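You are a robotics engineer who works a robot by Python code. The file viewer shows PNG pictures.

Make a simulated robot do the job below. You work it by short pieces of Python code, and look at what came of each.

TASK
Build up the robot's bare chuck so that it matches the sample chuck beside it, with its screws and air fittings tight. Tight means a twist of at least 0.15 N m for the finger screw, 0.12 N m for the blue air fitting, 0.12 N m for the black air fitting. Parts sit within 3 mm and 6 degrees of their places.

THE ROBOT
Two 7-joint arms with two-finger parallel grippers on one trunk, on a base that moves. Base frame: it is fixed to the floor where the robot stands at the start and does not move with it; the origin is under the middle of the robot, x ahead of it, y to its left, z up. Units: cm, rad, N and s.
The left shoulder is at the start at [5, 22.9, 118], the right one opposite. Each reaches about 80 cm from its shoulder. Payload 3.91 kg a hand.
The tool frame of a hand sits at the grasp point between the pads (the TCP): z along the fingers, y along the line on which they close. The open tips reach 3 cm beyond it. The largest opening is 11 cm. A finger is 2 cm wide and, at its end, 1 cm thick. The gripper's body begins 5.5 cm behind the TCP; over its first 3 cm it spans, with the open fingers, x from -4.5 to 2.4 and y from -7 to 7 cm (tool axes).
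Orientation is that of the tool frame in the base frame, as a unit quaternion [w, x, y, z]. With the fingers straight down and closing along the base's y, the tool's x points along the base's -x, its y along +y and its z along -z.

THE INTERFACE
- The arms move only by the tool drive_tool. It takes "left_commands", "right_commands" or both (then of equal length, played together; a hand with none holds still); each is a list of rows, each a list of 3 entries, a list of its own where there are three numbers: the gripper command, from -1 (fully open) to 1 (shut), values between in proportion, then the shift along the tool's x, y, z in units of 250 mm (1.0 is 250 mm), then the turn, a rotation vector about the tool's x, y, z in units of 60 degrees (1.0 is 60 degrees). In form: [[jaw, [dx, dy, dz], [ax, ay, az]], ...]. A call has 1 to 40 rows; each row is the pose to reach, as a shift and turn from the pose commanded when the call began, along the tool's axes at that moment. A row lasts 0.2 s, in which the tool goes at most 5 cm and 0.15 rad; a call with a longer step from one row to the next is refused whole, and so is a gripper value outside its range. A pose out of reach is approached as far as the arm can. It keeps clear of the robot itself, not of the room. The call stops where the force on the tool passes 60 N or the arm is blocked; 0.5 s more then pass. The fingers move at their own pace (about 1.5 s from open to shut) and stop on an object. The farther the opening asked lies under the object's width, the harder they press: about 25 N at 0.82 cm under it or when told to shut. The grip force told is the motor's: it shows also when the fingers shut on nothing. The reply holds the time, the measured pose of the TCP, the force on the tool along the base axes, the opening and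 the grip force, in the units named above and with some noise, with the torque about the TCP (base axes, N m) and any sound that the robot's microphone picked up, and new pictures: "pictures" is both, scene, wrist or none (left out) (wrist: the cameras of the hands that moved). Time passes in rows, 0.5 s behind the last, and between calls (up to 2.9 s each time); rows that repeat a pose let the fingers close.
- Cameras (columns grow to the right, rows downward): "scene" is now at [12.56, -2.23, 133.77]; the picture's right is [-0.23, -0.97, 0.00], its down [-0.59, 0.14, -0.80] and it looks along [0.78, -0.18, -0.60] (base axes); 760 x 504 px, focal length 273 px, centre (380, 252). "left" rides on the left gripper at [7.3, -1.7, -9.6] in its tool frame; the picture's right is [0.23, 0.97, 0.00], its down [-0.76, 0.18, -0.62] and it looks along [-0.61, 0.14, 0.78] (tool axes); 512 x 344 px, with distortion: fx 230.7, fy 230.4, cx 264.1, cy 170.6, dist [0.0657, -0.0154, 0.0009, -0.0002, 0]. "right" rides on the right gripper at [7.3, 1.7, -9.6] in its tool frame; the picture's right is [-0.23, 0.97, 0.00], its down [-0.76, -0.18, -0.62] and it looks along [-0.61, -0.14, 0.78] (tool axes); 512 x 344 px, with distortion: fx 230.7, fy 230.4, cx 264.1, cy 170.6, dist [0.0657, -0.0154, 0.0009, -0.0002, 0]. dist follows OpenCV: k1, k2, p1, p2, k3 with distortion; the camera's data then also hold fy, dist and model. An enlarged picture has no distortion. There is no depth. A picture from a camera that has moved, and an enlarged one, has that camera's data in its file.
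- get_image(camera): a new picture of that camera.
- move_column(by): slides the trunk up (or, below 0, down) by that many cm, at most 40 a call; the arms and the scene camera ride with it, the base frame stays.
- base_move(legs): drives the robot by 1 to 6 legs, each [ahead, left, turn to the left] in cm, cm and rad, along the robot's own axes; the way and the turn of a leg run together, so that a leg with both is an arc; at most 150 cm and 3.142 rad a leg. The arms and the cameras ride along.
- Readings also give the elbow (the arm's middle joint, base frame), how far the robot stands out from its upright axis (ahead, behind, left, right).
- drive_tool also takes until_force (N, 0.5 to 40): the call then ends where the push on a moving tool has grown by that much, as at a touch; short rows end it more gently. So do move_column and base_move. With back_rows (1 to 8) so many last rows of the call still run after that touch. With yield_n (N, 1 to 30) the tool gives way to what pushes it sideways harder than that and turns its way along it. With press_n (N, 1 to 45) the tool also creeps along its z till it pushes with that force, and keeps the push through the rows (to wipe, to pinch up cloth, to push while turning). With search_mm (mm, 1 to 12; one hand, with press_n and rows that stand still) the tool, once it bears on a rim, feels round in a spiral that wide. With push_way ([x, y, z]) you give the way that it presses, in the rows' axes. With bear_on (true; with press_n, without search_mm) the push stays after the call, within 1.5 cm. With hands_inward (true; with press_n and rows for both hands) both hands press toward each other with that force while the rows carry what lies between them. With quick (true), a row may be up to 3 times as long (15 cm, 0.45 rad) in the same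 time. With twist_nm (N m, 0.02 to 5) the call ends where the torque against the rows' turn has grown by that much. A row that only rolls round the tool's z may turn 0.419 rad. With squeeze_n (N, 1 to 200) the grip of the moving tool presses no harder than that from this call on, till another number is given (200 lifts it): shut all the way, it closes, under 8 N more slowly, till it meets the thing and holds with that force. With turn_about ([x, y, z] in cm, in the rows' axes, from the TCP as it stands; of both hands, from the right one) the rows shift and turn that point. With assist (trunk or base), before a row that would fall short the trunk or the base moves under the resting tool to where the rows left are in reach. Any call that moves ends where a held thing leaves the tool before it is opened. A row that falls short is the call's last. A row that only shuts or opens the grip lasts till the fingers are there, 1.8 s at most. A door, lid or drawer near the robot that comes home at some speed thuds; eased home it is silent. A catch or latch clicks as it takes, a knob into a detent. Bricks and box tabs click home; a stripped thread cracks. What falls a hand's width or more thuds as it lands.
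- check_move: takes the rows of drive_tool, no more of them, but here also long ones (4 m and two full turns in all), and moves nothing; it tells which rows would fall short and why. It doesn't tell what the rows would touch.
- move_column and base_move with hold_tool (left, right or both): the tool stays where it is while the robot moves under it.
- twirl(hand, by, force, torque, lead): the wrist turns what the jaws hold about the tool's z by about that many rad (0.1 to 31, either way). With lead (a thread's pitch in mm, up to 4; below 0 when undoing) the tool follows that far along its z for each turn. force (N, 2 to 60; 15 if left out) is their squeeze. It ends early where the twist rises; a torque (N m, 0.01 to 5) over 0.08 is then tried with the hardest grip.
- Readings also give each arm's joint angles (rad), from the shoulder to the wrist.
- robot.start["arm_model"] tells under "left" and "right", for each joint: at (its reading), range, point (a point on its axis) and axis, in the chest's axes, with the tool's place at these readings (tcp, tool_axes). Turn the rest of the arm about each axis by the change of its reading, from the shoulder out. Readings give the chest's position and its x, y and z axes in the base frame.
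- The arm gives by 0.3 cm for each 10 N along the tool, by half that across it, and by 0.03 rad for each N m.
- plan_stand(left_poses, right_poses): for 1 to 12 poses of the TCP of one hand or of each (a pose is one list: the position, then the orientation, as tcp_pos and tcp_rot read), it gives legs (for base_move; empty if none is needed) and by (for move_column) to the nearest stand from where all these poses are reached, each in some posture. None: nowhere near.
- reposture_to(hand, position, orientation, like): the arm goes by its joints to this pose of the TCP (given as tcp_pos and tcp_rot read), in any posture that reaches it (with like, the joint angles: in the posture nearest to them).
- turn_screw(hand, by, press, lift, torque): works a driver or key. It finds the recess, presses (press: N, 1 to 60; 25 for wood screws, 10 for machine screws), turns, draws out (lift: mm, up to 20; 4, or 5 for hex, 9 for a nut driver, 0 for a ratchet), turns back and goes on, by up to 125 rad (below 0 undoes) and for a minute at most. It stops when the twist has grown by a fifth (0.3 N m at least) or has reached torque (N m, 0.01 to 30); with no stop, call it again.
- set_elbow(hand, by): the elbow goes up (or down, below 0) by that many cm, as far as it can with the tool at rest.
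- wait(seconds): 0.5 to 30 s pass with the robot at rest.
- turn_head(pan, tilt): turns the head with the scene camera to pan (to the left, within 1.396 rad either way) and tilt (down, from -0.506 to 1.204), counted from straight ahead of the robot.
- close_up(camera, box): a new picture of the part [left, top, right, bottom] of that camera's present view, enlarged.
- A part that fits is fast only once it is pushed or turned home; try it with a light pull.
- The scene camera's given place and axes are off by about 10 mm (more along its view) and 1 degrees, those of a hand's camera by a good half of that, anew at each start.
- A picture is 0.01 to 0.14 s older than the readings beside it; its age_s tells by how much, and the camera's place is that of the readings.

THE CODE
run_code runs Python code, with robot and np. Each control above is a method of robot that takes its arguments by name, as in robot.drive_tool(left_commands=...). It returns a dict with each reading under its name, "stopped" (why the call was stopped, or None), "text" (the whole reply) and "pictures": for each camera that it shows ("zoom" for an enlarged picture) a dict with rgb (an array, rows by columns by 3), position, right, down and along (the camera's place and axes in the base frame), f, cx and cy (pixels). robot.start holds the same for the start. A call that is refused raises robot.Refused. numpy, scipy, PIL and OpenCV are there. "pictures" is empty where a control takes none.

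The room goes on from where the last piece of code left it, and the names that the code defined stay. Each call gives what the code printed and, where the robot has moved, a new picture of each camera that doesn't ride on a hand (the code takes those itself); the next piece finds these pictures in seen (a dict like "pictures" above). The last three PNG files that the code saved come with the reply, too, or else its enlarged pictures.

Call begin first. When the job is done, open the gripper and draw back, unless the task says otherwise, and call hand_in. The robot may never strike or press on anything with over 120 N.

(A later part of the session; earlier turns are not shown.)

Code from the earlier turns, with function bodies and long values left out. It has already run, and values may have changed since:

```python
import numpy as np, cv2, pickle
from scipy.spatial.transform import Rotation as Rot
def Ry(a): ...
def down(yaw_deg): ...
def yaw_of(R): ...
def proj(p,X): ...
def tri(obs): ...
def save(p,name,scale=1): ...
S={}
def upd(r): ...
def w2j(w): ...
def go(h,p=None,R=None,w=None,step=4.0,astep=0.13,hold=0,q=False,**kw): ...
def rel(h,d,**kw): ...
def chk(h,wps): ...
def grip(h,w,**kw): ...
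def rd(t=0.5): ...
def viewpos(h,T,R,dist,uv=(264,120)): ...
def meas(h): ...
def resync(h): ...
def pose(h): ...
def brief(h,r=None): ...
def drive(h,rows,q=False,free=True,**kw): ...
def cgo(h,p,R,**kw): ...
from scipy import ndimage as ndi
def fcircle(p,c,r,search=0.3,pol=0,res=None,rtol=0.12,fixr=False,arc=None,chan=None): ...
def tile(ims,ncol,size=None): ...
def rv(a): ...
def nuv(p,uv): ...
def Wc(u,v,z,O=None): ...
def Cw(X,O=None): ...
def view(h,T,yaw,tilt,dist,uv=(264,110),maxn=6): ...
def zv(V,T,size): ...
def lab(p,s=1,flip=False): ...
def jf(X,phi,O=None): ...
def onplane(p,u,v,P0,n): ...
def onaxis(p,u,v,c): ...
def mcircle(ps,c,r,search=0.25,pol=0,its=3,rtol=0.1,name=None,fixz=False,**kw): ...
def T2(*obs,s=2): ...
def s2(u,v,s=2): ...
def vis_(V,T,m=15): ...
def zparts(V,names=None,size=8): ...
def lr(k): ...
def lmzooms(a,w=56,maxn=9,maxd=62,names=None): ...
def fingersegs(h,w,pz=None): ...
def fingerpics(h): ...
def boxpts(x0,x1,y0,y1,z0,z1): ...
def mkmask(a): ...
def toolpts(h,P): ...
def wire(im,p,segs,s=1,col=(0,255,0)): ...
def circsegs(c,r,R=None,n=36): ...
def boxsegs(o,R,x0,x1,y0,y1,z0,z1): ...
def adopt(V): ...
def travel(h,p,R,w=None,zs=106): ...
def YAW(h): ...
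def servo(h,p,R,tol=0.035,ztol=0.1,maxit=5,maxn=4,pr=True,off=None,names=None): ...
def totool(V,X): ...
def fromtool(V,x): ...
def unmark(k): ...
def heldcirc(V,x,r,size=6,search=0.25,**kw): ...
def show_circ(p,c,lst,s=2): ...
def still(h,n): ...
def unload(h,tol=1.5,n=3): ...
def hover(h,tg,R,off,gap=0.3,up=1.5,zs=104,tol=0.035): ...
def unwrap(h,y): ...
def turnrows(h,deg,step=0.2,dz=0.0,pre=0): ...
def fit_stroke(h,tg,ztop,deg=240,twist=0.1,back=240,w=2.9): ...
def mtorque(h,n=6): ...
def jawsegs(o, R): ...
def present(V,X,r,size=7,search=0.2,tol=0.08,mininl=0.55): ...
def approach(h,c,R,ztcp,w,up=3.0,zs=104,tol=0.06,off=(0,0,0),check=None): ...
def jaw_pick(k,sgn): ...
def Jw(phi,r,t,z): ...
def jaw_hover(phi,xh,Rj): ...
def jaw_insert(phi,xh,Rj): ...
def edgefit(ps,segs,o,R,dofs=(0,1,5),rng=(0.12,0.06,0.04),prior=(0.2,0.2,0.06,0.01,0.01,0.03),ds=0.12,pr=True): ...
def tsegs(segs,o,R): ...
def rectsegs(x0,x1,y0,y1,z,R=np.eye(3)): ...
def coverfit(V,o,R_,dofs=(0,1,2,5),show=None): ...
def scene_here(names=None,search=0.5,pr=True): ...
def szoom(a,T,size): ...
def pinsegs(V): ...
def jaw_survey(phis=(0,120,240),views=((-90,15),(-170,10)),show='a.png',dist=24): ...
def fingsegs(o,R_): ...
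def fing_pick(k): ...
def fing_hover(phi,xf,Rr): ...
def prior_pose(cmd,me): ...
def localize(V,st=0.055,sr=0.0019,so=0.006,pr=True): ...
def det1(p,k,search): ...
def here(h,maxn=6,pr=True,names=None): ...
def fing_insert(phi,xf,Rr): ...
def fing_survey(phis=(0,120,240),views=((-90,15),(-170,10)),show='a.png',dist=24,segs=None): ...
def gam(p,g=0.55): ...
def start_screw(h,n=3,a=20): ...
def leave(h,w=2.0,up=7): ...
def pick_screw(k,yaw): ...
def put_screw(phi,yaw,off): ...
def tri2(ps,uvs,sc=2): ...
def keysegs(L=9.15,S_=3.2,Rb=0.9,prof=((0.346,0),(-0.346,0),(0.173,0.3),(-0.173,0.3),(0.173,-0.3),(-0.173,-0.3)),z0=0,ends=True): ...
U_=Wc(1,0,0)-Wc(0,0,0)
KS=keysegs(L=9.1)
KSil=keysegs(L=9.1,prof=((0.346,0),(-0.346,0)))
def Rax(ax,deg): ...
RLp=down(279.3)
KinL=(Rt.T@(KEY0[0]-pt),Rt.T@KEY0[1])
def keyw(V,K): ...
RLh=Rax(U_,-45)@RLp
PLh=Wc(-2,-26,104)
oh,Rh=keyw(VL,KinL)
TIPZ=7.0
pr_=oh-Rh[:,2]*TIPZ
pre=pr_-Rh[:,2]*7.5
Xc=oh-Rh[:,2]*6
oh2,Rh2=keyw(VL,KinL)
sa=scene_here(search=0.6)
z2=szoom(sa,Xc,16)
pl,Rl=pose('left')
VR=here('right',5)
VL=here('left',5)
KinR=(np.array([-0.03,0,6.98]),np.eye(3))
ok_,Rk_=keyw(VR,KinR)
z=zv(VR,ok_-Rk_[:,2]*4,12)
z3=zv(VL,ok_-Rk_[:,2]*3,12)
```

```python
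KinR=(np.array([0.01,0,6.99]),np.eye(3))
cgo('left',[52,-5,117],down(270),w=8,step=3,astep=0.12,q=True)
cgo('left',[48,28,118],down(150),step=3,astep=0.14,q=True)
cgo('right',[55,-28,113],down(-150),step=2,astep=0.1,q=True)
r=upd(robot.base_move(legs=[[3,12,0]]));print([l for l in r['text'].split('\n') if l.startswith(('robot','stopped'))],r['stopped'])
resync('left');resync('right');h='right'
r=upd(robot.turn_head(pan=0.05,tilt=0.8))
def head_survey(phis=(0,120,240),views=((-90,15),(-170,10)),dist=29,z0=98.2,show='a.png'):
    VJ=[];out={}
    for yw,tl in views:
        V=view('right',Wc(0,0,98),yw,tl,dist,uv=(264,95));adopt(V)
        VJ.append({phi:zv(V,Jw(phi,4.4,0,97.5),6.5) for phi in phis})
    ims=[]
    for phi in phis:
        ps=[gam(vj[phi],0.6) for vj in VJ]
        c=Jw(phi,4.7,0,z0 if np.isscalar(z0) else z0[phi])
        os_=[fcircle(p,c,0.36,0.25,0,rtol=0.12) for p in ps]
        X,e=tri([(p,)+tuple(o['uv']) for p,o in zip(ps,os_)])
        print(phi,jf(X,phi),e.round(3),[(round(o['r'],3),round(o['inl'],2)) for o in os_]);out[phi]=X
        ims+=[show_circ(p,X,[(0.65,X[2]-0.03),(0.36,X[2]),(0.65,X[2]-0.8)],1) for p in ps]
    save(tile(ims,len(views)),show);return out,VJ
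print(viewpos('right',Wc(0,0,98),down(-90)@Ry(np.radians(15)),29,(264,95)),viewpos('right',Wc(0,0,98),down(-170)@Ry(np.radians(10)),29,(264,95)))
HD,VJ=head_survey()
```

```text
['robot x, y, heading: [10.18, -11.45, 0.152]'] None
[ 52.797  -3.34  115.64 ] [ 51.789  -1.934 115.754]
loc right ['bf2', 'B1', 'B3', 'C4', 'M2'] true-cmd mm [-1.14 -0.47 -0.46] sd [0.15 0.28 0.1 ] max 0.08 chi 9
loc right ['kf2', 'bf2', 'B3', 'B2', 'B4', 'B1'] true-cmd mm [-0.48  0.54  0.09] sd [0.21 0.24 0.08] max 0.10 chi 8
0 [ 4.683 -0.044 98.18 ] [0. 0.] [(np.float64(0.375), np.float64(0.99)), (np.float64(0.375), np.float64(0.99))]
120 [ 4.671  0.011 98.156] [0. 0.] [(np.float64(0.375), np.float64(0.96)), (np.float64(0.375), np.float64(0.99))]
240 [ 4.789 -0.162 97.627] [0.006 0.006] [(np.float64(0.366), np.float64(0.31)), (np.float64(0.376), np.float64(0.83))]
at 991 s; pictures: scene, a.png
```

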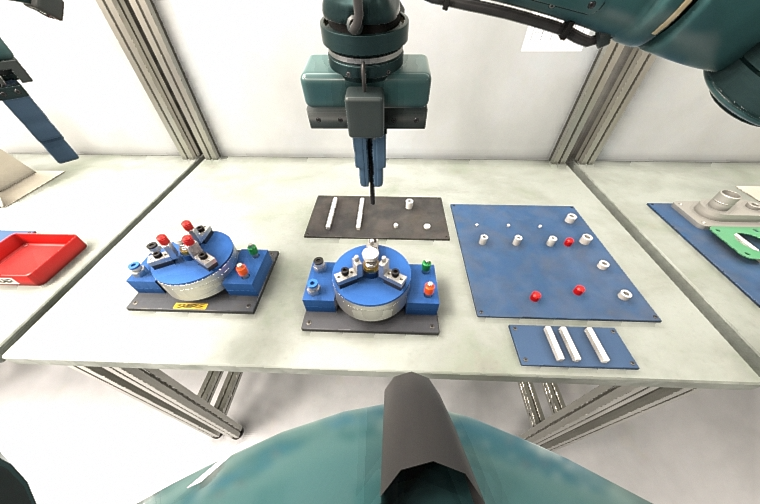

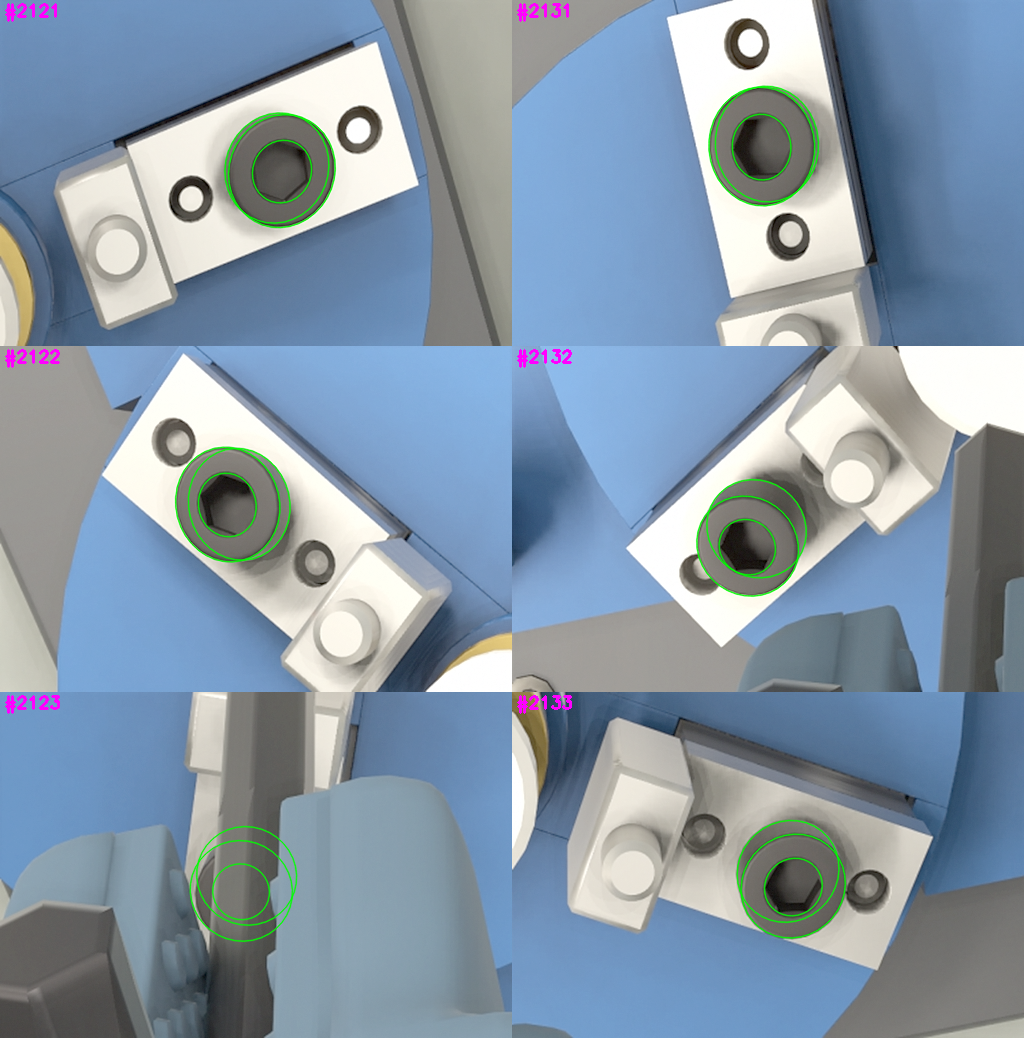

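```python
def key_over(phi,yaw,gap=0.5):
    R=down(yaw);tg=HD[phi].copy();off=KinR[0]
    travel(h,tg+[0,0,2.0]-R@off,R,zs=110)
    V=servo(h,tg+[0,0,2.0],R,off=off,tol=0.1,ztol=0.2)
    z=zv(V,tg,6);o=fcircle(gam(z,0.6),tg,0.375,0.2,0,rtol=0.08);print('socket',o['X']-tg,o['r'],o['inl'])
    r=go(h,tg+[0,0,gap]-R@off,R,q=True,hold=1,step=0.4,free=False,until_force=3)
    V=servo(h,tg+[0,0,gap],R,off=off,tol=0.05)
    z=zv(V,tg+[0,0,0.5],6);im=show_circ(gam(z),tg,[(0.375,tg[2]),(0.65,tg[2]-0.03)]);wire(im,z,tsegs(KSil,*keyw(V,KinR)),2);save(im,'a.png')
    return V
V=key_over(0,-170.7)
print(S['right_joint angles'],robot.start['arm_model']['right']['range'])
p,R=pose(h)
for y0,y1 in((-170,-100),(-100,-20),(-20,60)):
    print(y1,chk(h,[(p,down(y)) for y in np.arange(-170,y1+1,30)]+[(p,down(y1))])[:200])
print(chk(h,[(p,down(y)) for y in(-200,-230,-260,-290)])[:200])
```

```text
servo ['kf2', 'bf2', 'B3', 'B2'] err mm [-0.2   1.4   0.38] deg [ 0.17 -0.06 -0.08] sd [0.24 0.24 0.09]
 servo ['kf2', 'bf2', 'B3', 'B2'] err mm [-0.02 -0.13 -0.35] deg [ 0.14 -0.16 -0.09] sd [0.24 0.24 0.09]
socket [-0.01  -0.014  0.   ] 0.37646792766156995 0.8888888888888888
 servo ['kf2', 'bf2', 'B3', 'B2'] err mm [ 0.08 -0.61  0.22] deg [ 0.17 -0.1  -0.1 ] sd [0.22 0.22 0.09]
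 servo ['kf2', 'bf2', 'B3', 'B2'] err mm [-0.64  0.24  0.33] deg [-0.48  0.22 -0.05] sd [0.22 0.23 0.09]
 servo ['kf2', 'bf2', 'B3', 'B2'] err mm [ 0.11 -0.92 -0.44] deg [ 0.19 -0.2  -0.12] sd [0.23 0.23 0.09]
 servo ['kf2', 'bf2', 'B3', 'B2'] err mm [0.63 0.63 0.38] deg [ 0.14 -0.19 -0.05] sd [0.22 0.23 0.09]
 servo ['kf2', 'bf2', 'B3', 'B2'] err mm [-0.8   0.02 -0.12] deg [ 0.02  0.2  -0.02] sd [0.22 0.23 0.09]
 servo ['kf2', 'bf2', 'B3', 'B2'] err mm [ 0.33 -0.65 -0.17] deg [ 0.    0.23 -0.01] sd [0.22 0.23 0.09]
[1.703, 0.089, -1.543, 1.323, -1.457, 1.642, 1.229] [[-1.15192, 2.96706], [-0.40143, 2.56563], [-2.56563, 2.56563], [0.03491, 2.51327], [-2.86234, 2.86234], [-2.00713, 2.00713], [-3.00197, 3.00197]]
-100 every row is in reach
-20 every row is in reach
60 right hand would fall short: row 13, 14, 15, 16, 17 (row 13: joint 3, 7 at its end (1 is at the shoulder); short by 0.1 cm and 0.838 rad; another posture of the arm reaches the last pose; with assist 
every row is in reach
at 998 s; pictures: scene, a.png
```

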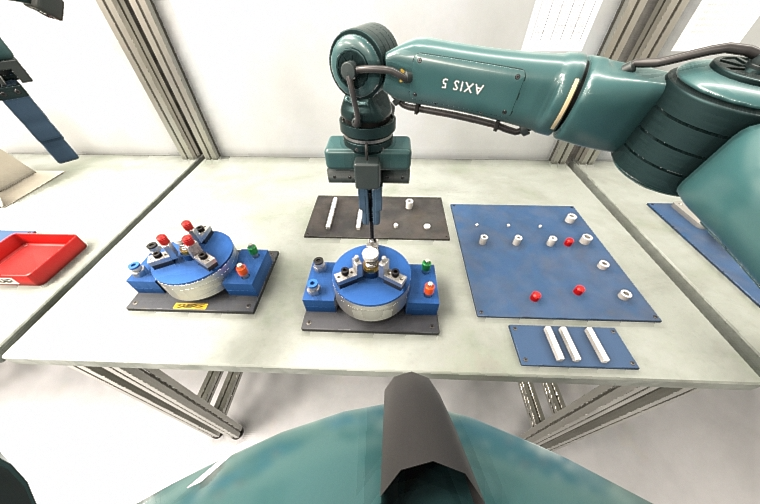

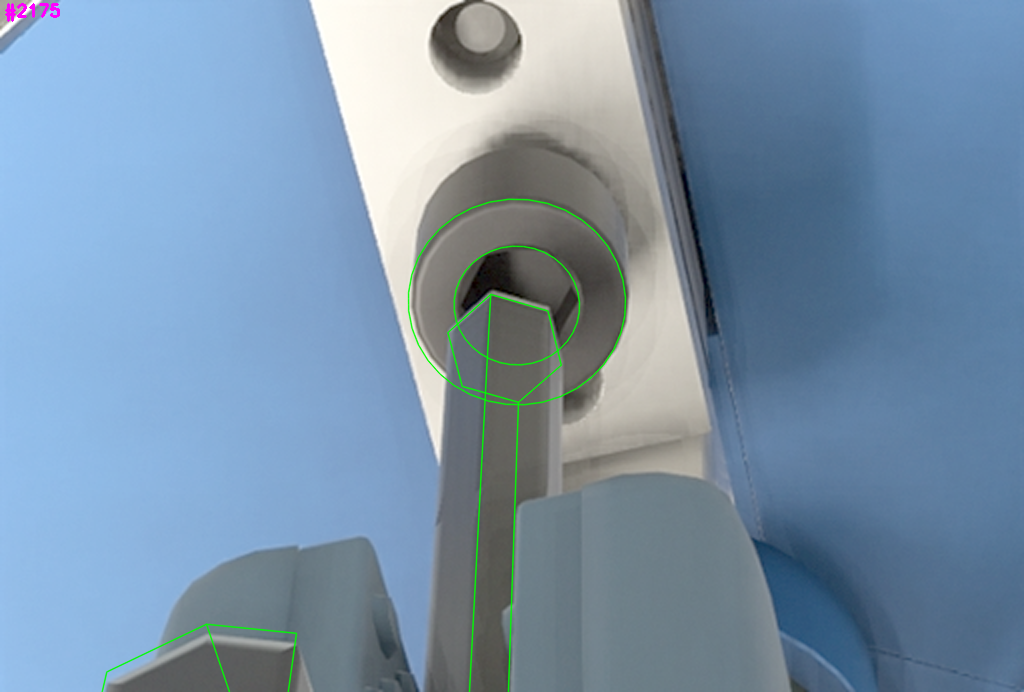

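```python
r=upd(robot.turn_screw(hand='right',by=14,press=8,lift=5,torque=0.22));resync(h)
brief(h,r)
V=here(h,5);print('tip',fromtool(V,KinR[0]),jf(fromtool(V,KinR[0]),0))
tg=HD[0];z=zv(V,tg+[0,0,0.5],8);im=show_circ(gam(z),tg,[(0.375,tg[2]),(0.65,tg[2]-0.03)]);wire(im,z,tsegs(KSil,*keyw(V,KinR)),2);save(im,'a.png')
z=zv(V,fromtool(V,[0,0,3]),13);save(wire(lab(gam(z),2),z,tsegs(KS,*keyw(V,KinR)),2),'b.png')
```

```text
right p=[ 56.41  -0.61 105.27] cmd=[ 56.41  -0.61 105.27] yaw=-80.2 tilt=[ 2.6 -0.5] F=[0.0, 0.1, -0.9] T=[0.01, 0.0, -0.01] w=0.56 g=25.3 stop=the bit has found no recess | turned: 0.0 ; stopped: the bit has found no recess
loc right ['C4', 'C3', 'M2'] true-cmd mm [ 0.55 -0.14 -0.79] sd [0.18 0.36 0.38] max 0.04 chi 7
tip [56.513 -0.302 98.208] [ 4.402  0.253 98.208]
at 1061 s; pictures: scene, a.png, b.png
```

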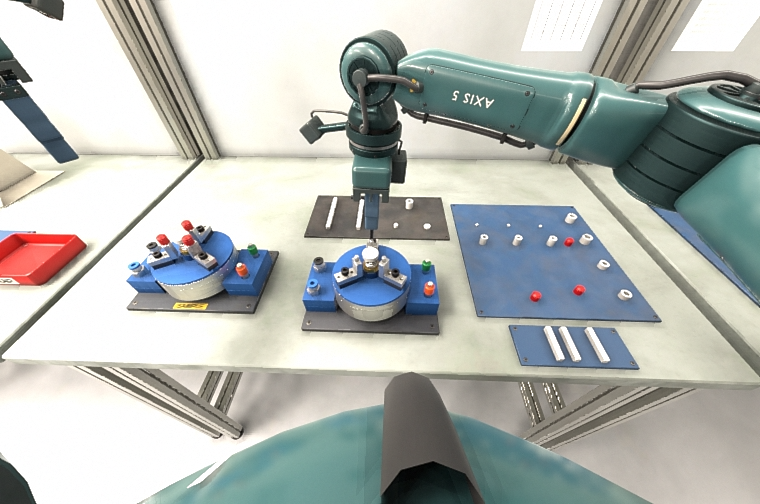

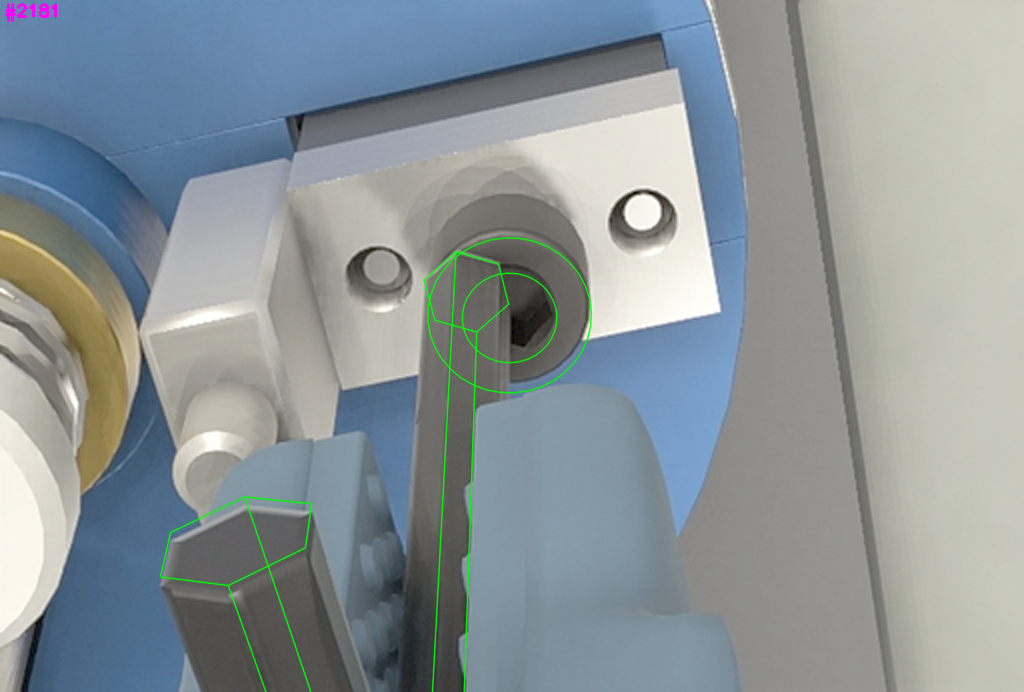

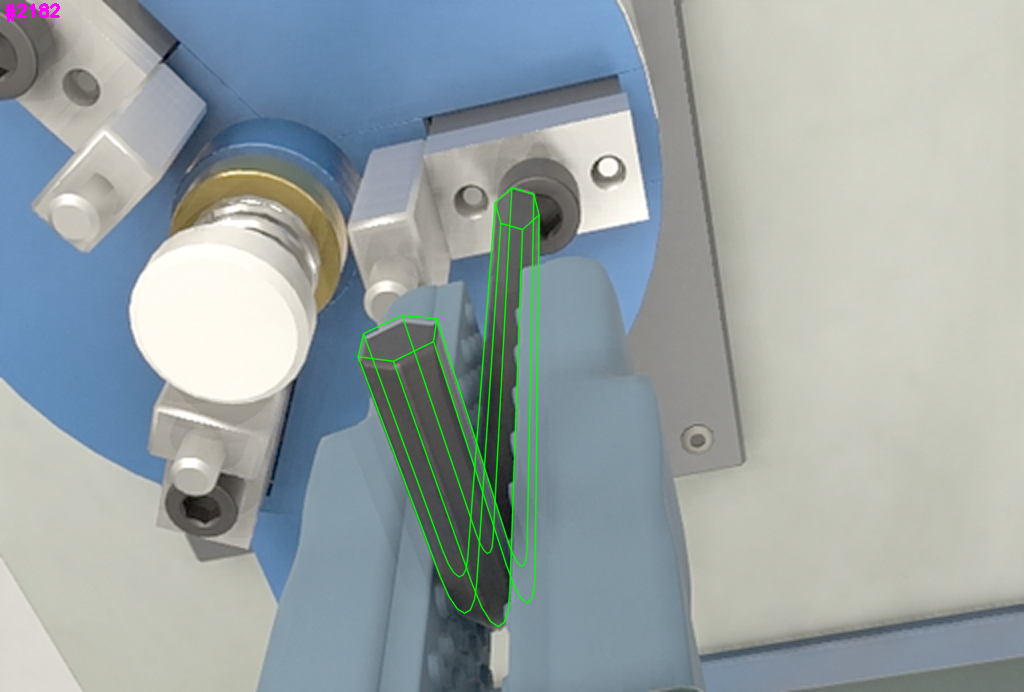

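```python
adopt(V)
rel(h,[0,0,1.5],step=0.5,q=True,free=False)
def hexsegs(X,a,depth=True):
    sg=[]
    for k in range(6):
        t0=np.radians(a+60*k);t1=t0+np.pi/3
        A=0.352*np.array([np.cos(t0),np.sin(t0)]);B=0.352*np.array([np.cos(t1),np.sin(t1)])
        pts=[A+(B-A)*f for f in np.linspace(0,1,5)]
        pts=[X+[q[0],q[1],-(0.375-np.linalg.norm(q))] for q in pts]
        sg+=[(pts[i],pts[i+1]) for i in range(4)]
    return sg
def hexang(z,X):
    f=cv2.GaussianBlur(np.sqrt(z['rgb'].astype(np.float32).mean(2)+4)*16,(0,0),0.9)
    gy,gx=np.gradient(f);sc=[]
    A=np.arange(0,60,1.0)
    for a in A:
        sg=hexsegs(X,a);P=np.array([s_[0] for s_ in sg]);Q=np.array([s_[1] for s_ in sg])
        up,uq=proj(z,P),proj(z,Q);t=uq-up;t/=np.linalg.norm(t,axis=1)[:,None];tot=0
        for fr in(0.17,0.5,0.83):
            m=up+(uq-up)*fr
            g1=ndi.map_coordinates(gx,[m[:,1],m[:,0]],order=1);g2=ndi.map_coordinates(gy,[m[:,1],m[:,0]],order=1)
            tot+=np.sqrt(np.maximum(np.abs(-g1*t[:,1]+g2*t[:,0])-1.5*np.abs(g1*t[:,0]+g2*t[:,1]),0)).sum()
        sc.append(tot)
    sc=ndi.gaussian_filter1d(np.array(sc),1.5,mode='wrap');return A[sc.argmax()],sc.max()/np.median(sc)
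def socket(V,tg,show='a.png'):
    z=zv(V,tg,4.5);zg=gam(z,0.6);o=fcircle(zg,tg,0.375,0.25,0,rtol=0.06)
    a,c=hexang(z,o['X'])
    print(' socket d',(o['X']-tg).round(3),'r %.3f inl %.2f'%(o['r'],o['inl']),'hex %.0f conf %.2f'%(a,c))
    if show:
        im=lab(zg,1.5);save(np.hstack([im,wire(im.copy(),z,hexsegs(o['X'],a)+circsegs(o['X'],0.375),1.5)]),show)
    return o,a
tg=HD[0].copy();R=down(-50);off=KinR[0]
go(h,tg+[0,0,2]-R@off,R,q=True,hold=1)
V=servo(h,tg+[0,0,2],R,off=off,tol=0.12,ztol=0.2)
o,a=socket(V,tg)
```

```text
servo ['B4', 'M1', 'K2', 'K1'] err mm [0.57 0.73 0.13] deg [0.01 0.18 0.19] sd [0.23 0.16 0.35]
 socket d [-0.002  0.019  0.   ] r 0.377 inl 0.93 hex 48 conf 3.11
at 1063 s; pictures: scene, a.png
```

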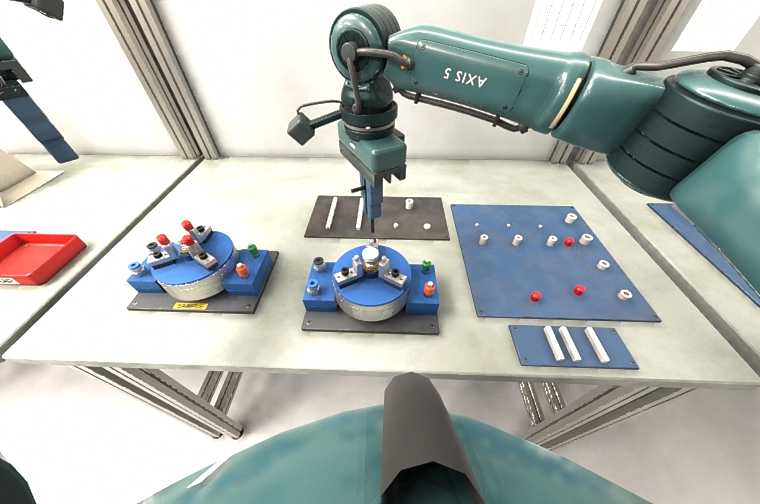

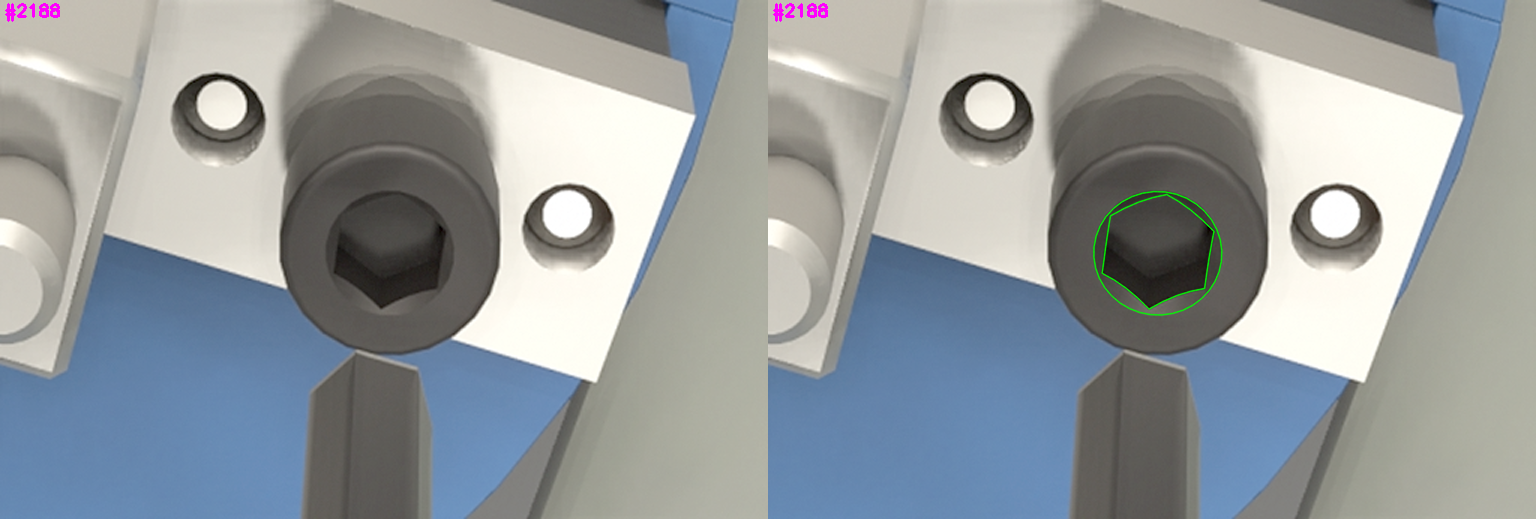

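```python
def key_in(tg,yaw,tol=0.04):
    R=down(yaw);off=KinR[0]
    r=cgo(h,tg+[0,0,0.25]-R@off,R,q=True,hold=1,step=0.5,free=False)
    V=servo(h,tg+[0,0,0.25],R,off=off,tol=tol,maxit=4,pr=False)
    e=fromtool(V,off)-tg
    r=rel(h,[0,0,-0.9],step=0.1,free=False,until_force=3,q=True)
    V=here(h,4,pr=False);t=fromtool(V,off)
    print(' aim err mm',(e[:2]*10).round(2),'tip-top',(t-tg).round(3))
    return V,t
tg=o['X'].copy()
V,t=key_in(tg,-12)
z=zv(V,tg+[0,0,0.3],6);im=show_circ(gam(z),tg,[(0.375,tg[2]),(0.65,tg[2]-0.03)]);save(im,'a.png');print(S['right_joint angles'])
```

```text
aim err mm [-0.27 -0.65] tip-top [-0.    -0.037 -0.516]
[1.63, 0.089, -1.473, 1.316, -1.532, 1.688, -1.541]
at 1069 s; pictures: scene, a.png
```

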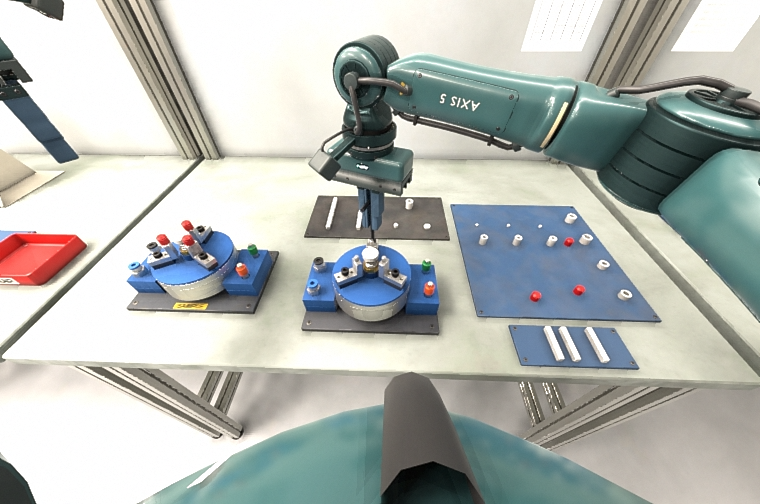

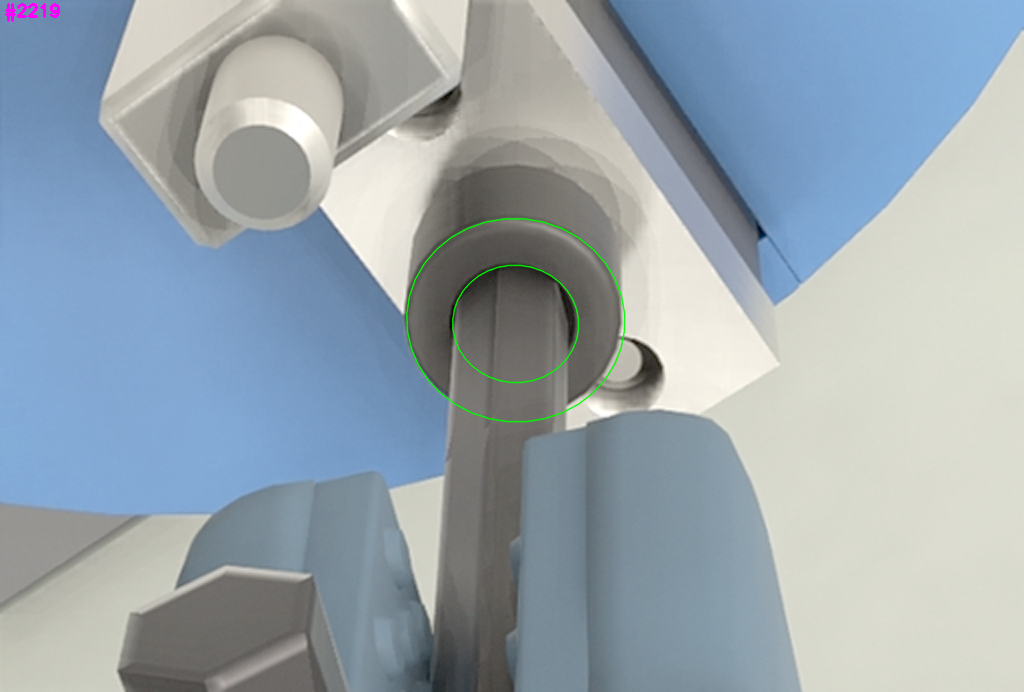

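```python
def key_turn(deg,step=0.16,twist=0.12,press=3):
    y0=yaw_of(meas(h)[1]);z0=meas(h)[0][2]
    r=drive(h,turnrows(h,deg,step=step,pre=1),press_n=press,twist_nm=twist,q=True)
    tu=(y0-yaw_of(meas(h)[1])+20)%360-20
    print(' turned %.0f dz %.2f'%(tu,meas(h)[0][2]-z0),'F',S['right_ft_force'],'T',S['right_wrist_torque'],r['stopped'])
    return r,tu
def key_out(up=2.0):
    r=rel(h,[0,0,1.0],step=0.2,free=False,q=True,until_force=8)
    if r['stopped']: raise Exception('key sticks')
    rel(h,[0,0,up-0.5],step=0.6,q=True,hold=1)
r,tu=key_turn(240)
V=here(h,4);print('tip',fromtool(V,KinR[0])-tg)
key_out()
V=here(h,4);adopt(V)
o,a=socket(V,tg-[0,0,0.083])
print(chk(h,[(pose(h)[0],down(y)) for y in (-200,-150,-100,-50,0,48)]))
```

```text
turned 240 dz -0.12 F [-0.4, 1.5, 2.0] T [0.12, 0.01, 0.0] None
loc right ['bf2', 'C1', 'C2'] true-cmd mm [0.8  0.36 0.73] sd [0.22 0.24 0.28] max 0.02 chi 7
tip [-0.021 -0.016 -0.617]
loc right ['bf2', 'B1', 'C1', 'C2'] true-cmd mm [-0.19  0.6  -0.27] sd [0.19 0.2  0.19] max 0.03 chi 4
 socket d [-0.079 -0.046  0.   ] r 0.375 inl 1.00 hex 52 conf 2.70
right hand would fall short: row 12, 13, 14, 15, 16, 17, 18, 19 (row 12: joint 3, 7 at its end (1 is at the shoulder); short by 0.1 cm and 2.164 rad; another posture of the arm reaches the last pose; with assist the robot looks for a place from which the rows are in reach)
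at 1077 s; pictures: scene, a.png
```

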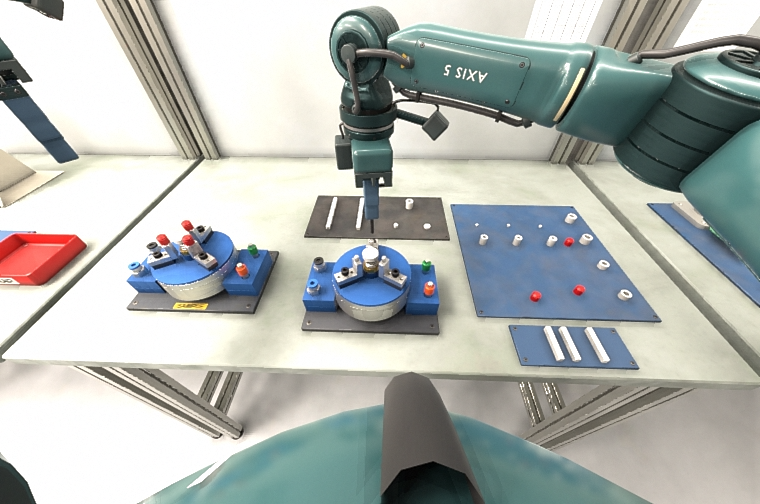

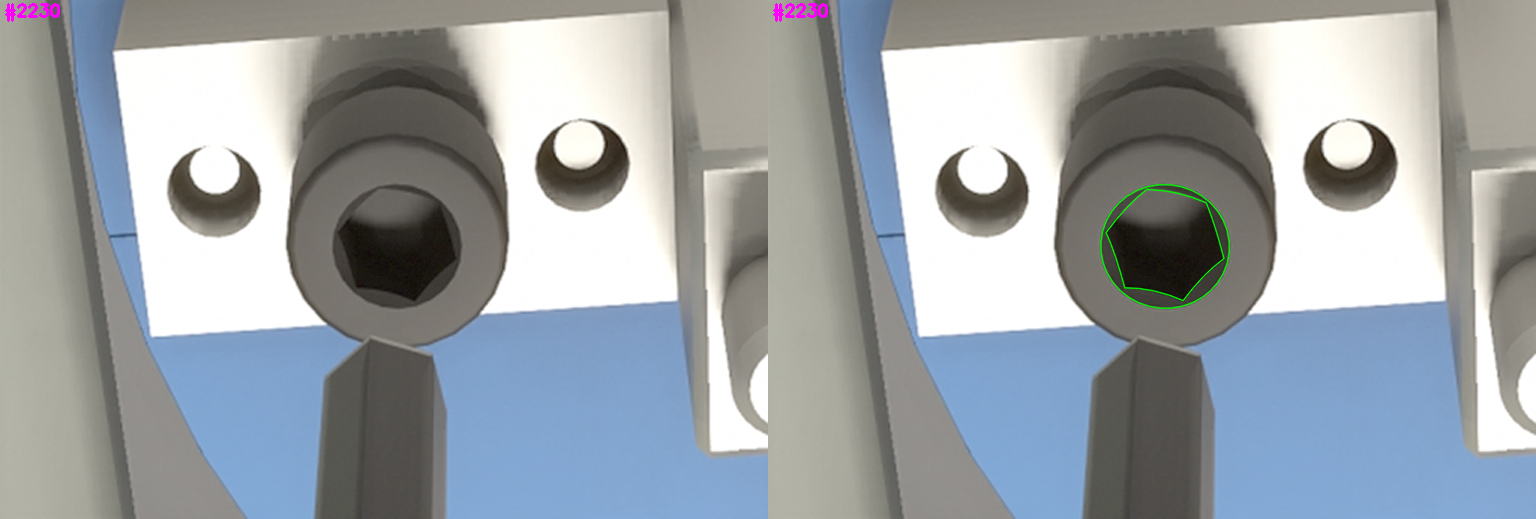

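```python
print(robot.check_move(right_commands=turnrows(h,-304,step=0.3))['text'])
def yawu(): # unwrapped yaw in (-280,80)
    return (yaw_of(pose(h)[1])+280)%360-280
def remeasure(tg,ytarget=50,show='a.png'):
    V1=here(h,4,pr=False);adopt(V1);o1,a1=socket(V1,tg,None);z1=V1['more'][-1]
    y=ytarget-((ytarget-a1)%60)
    mid=yawu()+150
    drive(h,turnrows(h,-150,step=0.3)+[turnrows(h,-150,step=0.3)[-1]],q=True)
    V2=here(h,4,pr=False);adopt(V2);o2,a2=socket(V2,tg,show);z2=V2['more'][-1]
    X,e=tri([(z1,)+tuple(o1['uv']),(z2,)+tuple(o2['uv'])])
    a=a1+((a2-a1+30)%60-30)/2
    y=ytarget-((ytarget-a)%60)
    print(' head',X.round(3),e.round(3),'hex',a,'-> yaw',y)
    if min(o1['inl'],o2['inl'])<0.5 or e.max()>0.05: raise Exception('bad socket fit')
    rows=turnrows(h,yawu()-y,step=0.3);drive(h,rows,q=True)
    return X,y
tg,y=remeasure(o['X'])
V,t=key_in(tg,y)
assert t[2]-tg[2]<-0.35
r,tu=key_turn(300)
key_out()
tg,y=remeasure(tg-[0,0,0.1])
```

```text
every row is in reach
 socket d [0.007 0.005 0.   ] r 0.375 inl 1.00 hex 52 conf 2.72
 socket d [-0.008  0.032  0.   ] r 0.377 inl 0.94 hex 51 conf 3.28
 head [56.754 -0.558 98.068] [0.011 0.011] hex 51.5 -> yaw -8.5
right p=[ 56.8   -0.56 104.57] cmd=[ 56.8   -0.56 104.57] yaw=-8.8 tilt=[-0.1  0. ] F=[0.7, -0.1, 0.6] T=[0.0, 0.0, 0.03] w=0.56 g=24.4 stop=stopped in row 10 (right hand): the force on the tool changed by as much as was asked; the commanded pose now lies on the row's line, as far along as the tool got | stopped in row 10 (right hand): the force on the tool changed by as much as was asked; the commanded pose now lies on the row's line, as far along as the tool got
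 aim err mm [-0.78  0.06] tip-top [-0.014 -0.005 -0.475]
right p=[ 56.36  -0.42 104.1 ] cmd=[ 56.36  -0.42 104.1 ] yaw=58.7 tilt=[0.8 1.4] F=[-7.9, 1.5, 7.3] T=[0.09, 0.56, -0.01] w=0.56 g=25.1 stop=None | right hand out of reach, approached as far as the arm can: row 34 (row 34: joint 3, 7 at its end (1 is at the shoulder); short by 0.0 cm and 0.122 rad)
 turned 293 dz -0.47 F [-7.9, 1.5, 7.3] T [0.09, 0.56, -0.01] None
 socket d [-0.124 -0.121  0.   ] r 0.367 inl 0.50 hex 58 conf 1.54
 socket d [-0.145  0.185  0.   ] r 0.371 inl 0.33 hex 17 conf 1.52
 head [56.618 -0.51  97.826] [0.141 0.141] hex 67.5 -> yaw 7.5
Traceback (most recent call last):
  File "code141", line 22, in <module>
    tg,y=remeasure(tg-[0,0,0.1])
         ~~~~~~~~~^^^^^^^^^^^^^^
  File "code141", line 14, in remeasure
    if min(o1['inl'],o2['inl'])<0.5 or e.max()>0.05: raise Exception('bad socket fit')
                                                     ^^^^^^^^^^^^^^^^^^^^^^^^^^^^^^^^^
Exception: bad socket fit
at 1099 s; pictures: scene, a.png
```

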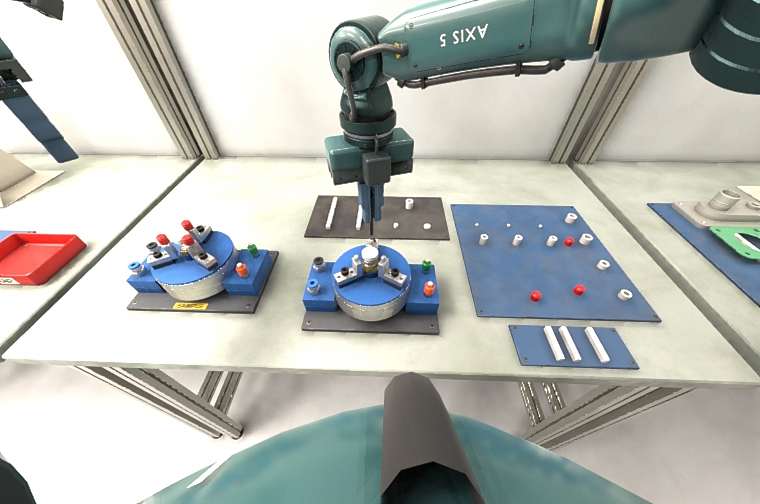

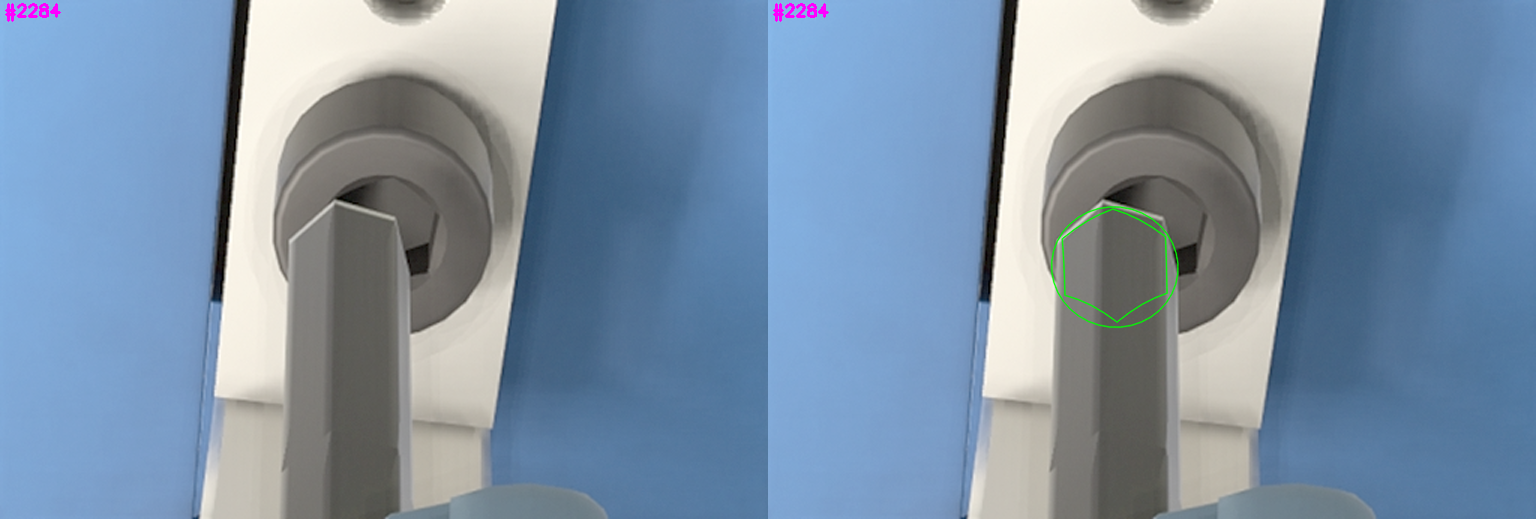

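```python
resync(h)
go(h,Jw(0,4.7,0,108.5),down(-150),q=True,hold=1)
print(S['right_joint angles'],S['right_elbow'])
V=here(h,5);adopt(V)
z=zv(V,fromtool(V,[0,0,3]),13);save(wire(lab(gam(z),2),z,tsegs(KS,*keyw(V,KinR)),2),'b.png')
go(h,Jw(0,4.7,0,108.5),down(-90),q=True,hold=1)
V=here(h,5);adopt(V)
sa=scene_here(search=0.6);z2=szoom(sa,fromtool(V,[0,0,6]),14);save(wire(lab(z2,1.5),z2,tsegs(KSil,*keyw(V,KinR)),1.5),'c.png')
o,a=socket(V,tg-[0,0,0.1])
```

```text
[2.054, 0.035, -1.957, 1.295, -0.998, 1.391, 0.74] [46.58, -28.3, 131.87]
loc right ['kf2', 'bf2', 'B2', 'B3', 'M1'] true-cmd mm [ 0.15 -0.55 -0.19] sd [0.26 0.17 0.09] max 0.04 chi 2
loc right ['B1', 'B3', 'C4', 'M2'] true-cmd mm [-1.97  0.07 -0.96] sd [0.13 0.25 0.09] max 0.09 chi 11
scene ['B1', 'B4', 'M1', 'M4', 'M2', 'C1', 'C4', 'S4', 'K1', 'C3'] [-0.212  0.81   1.072] [0.464 0.007 0.444] max mm 0.15
 socket d [0.094 0.033 0.   ] r 0.377 inl 0.93 hex 5 conf 3.56
at 1102 s; pictures: scene, b.png, c.png, a.png
```

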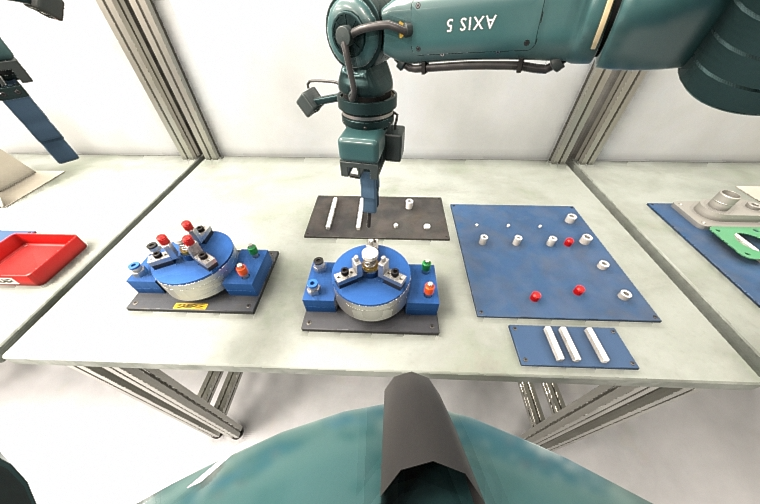

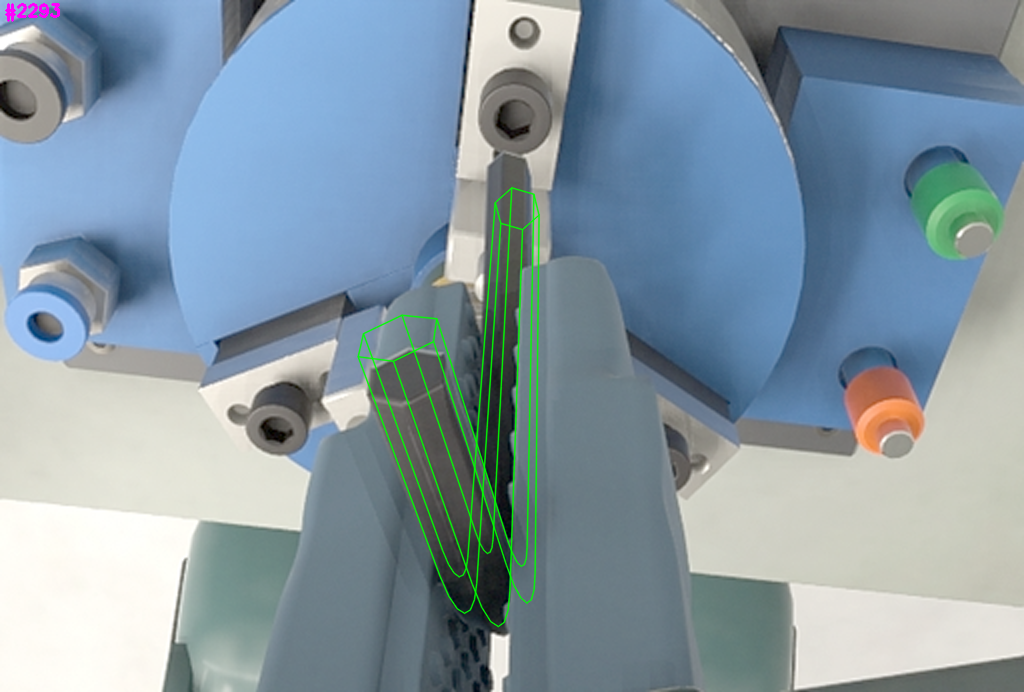

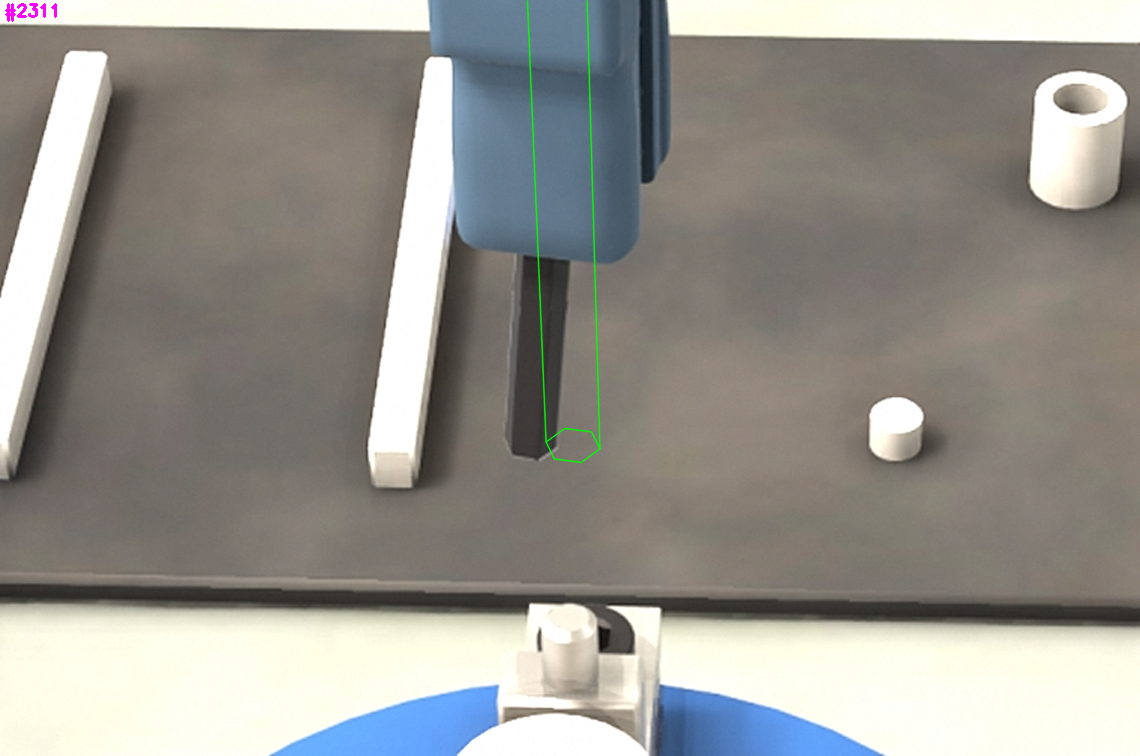

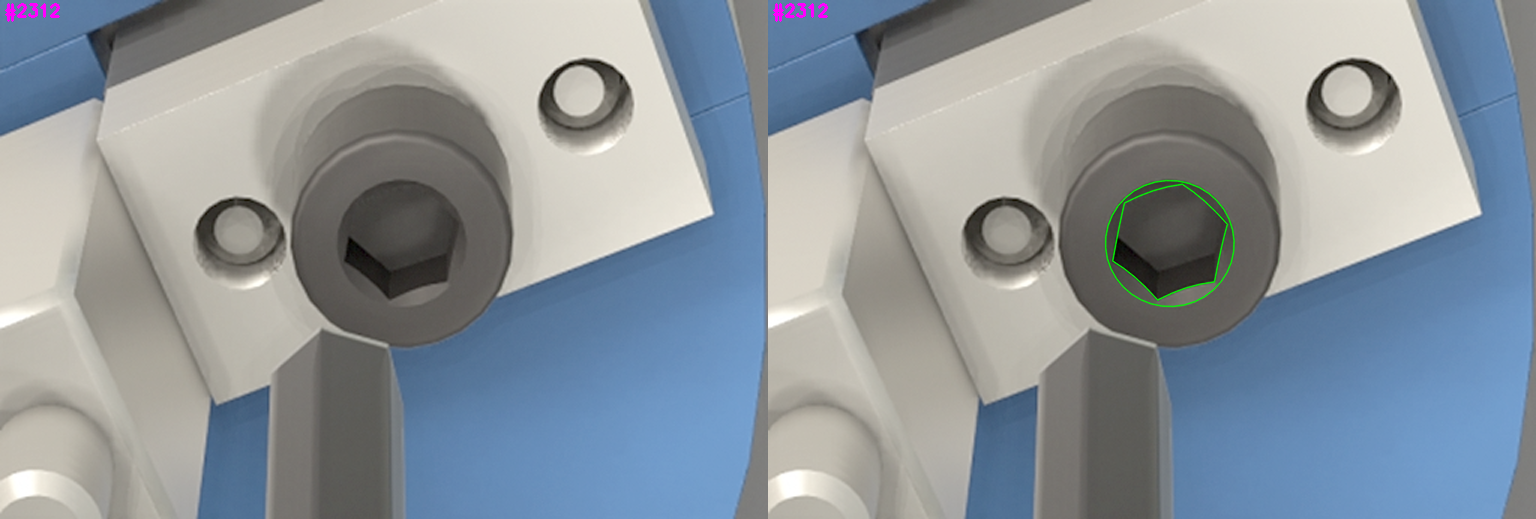

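```python
def intool(p,V):
    pt,Rt=V['true'];q=dict(p);q['position']=Rt.T@(p['position']-pt)
    for k in('right','down','along'): q[k]=Rt.T@p[k]
    return q
def keyends(L=9.1,S_=3.2):
    hx=[(0.346*np.cos(t),0.346*np.sin(t)) for t in np.arange(7)*np.pi/3]
    a=[((hx[i][0],hx[i][1],0),(hx[i+1][0],hx[i+1][1],0)) for i in (0,5,4)]
    b=[((S_,hx[i][1],-L+hx[i][0]),(S_,hx[i+1][1],-L+hx[i+1][0])) for i in range(6)]
    return a,b
KE1,KE2=keyends()
def keyfit(V,K,extra=(),rng=(0.15,0.08,0.04),show='b.png'):
    zs=[zv(V,fromtool(V,K[0]),3.5),zv(V,fromtool(V,K[0]+K[1]@[3.2,0,-9.1]),2.5)]
    qs=[intool(gam(z,0.7),V) for z in zs]
    o,R_=edgefit(qs,KE1+KE2,K[0],K[1],dofs=(0,2,4),rng=rng,ds=0.03,prior=(0.3,0.3,0.3,0.05,0.05,0.05))
    print(' key tip',o.round(3),'rot y deg %.2f'%np.degrees(Rot.from_matrix(R_).as_rotvec()[1]))
    if show: save(tile([wire(lab(q),q,tsegs(KS,o,R_)) for q in qs+[intool(e,V) for e in extra]],2),show)
    return o,R_
K1=(np.array([0.5,0,6.97]),Ry(np.radians(4.0)))
print(K1[1]@[0,0,1])
K1=keyfit(V,K1,extra=[cv2 and dict(z2)])
rd(0.5);
```

```text
[0.07  0.    0.998]
 fit d mm [0.36 0.   1.11] deg [0.   0.93 0.  ] n 97 inl 0.72
 key tip [0.536 0.    7.081] rot y deg 4.93
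at 1103 s; pictures: scene, b.png
```

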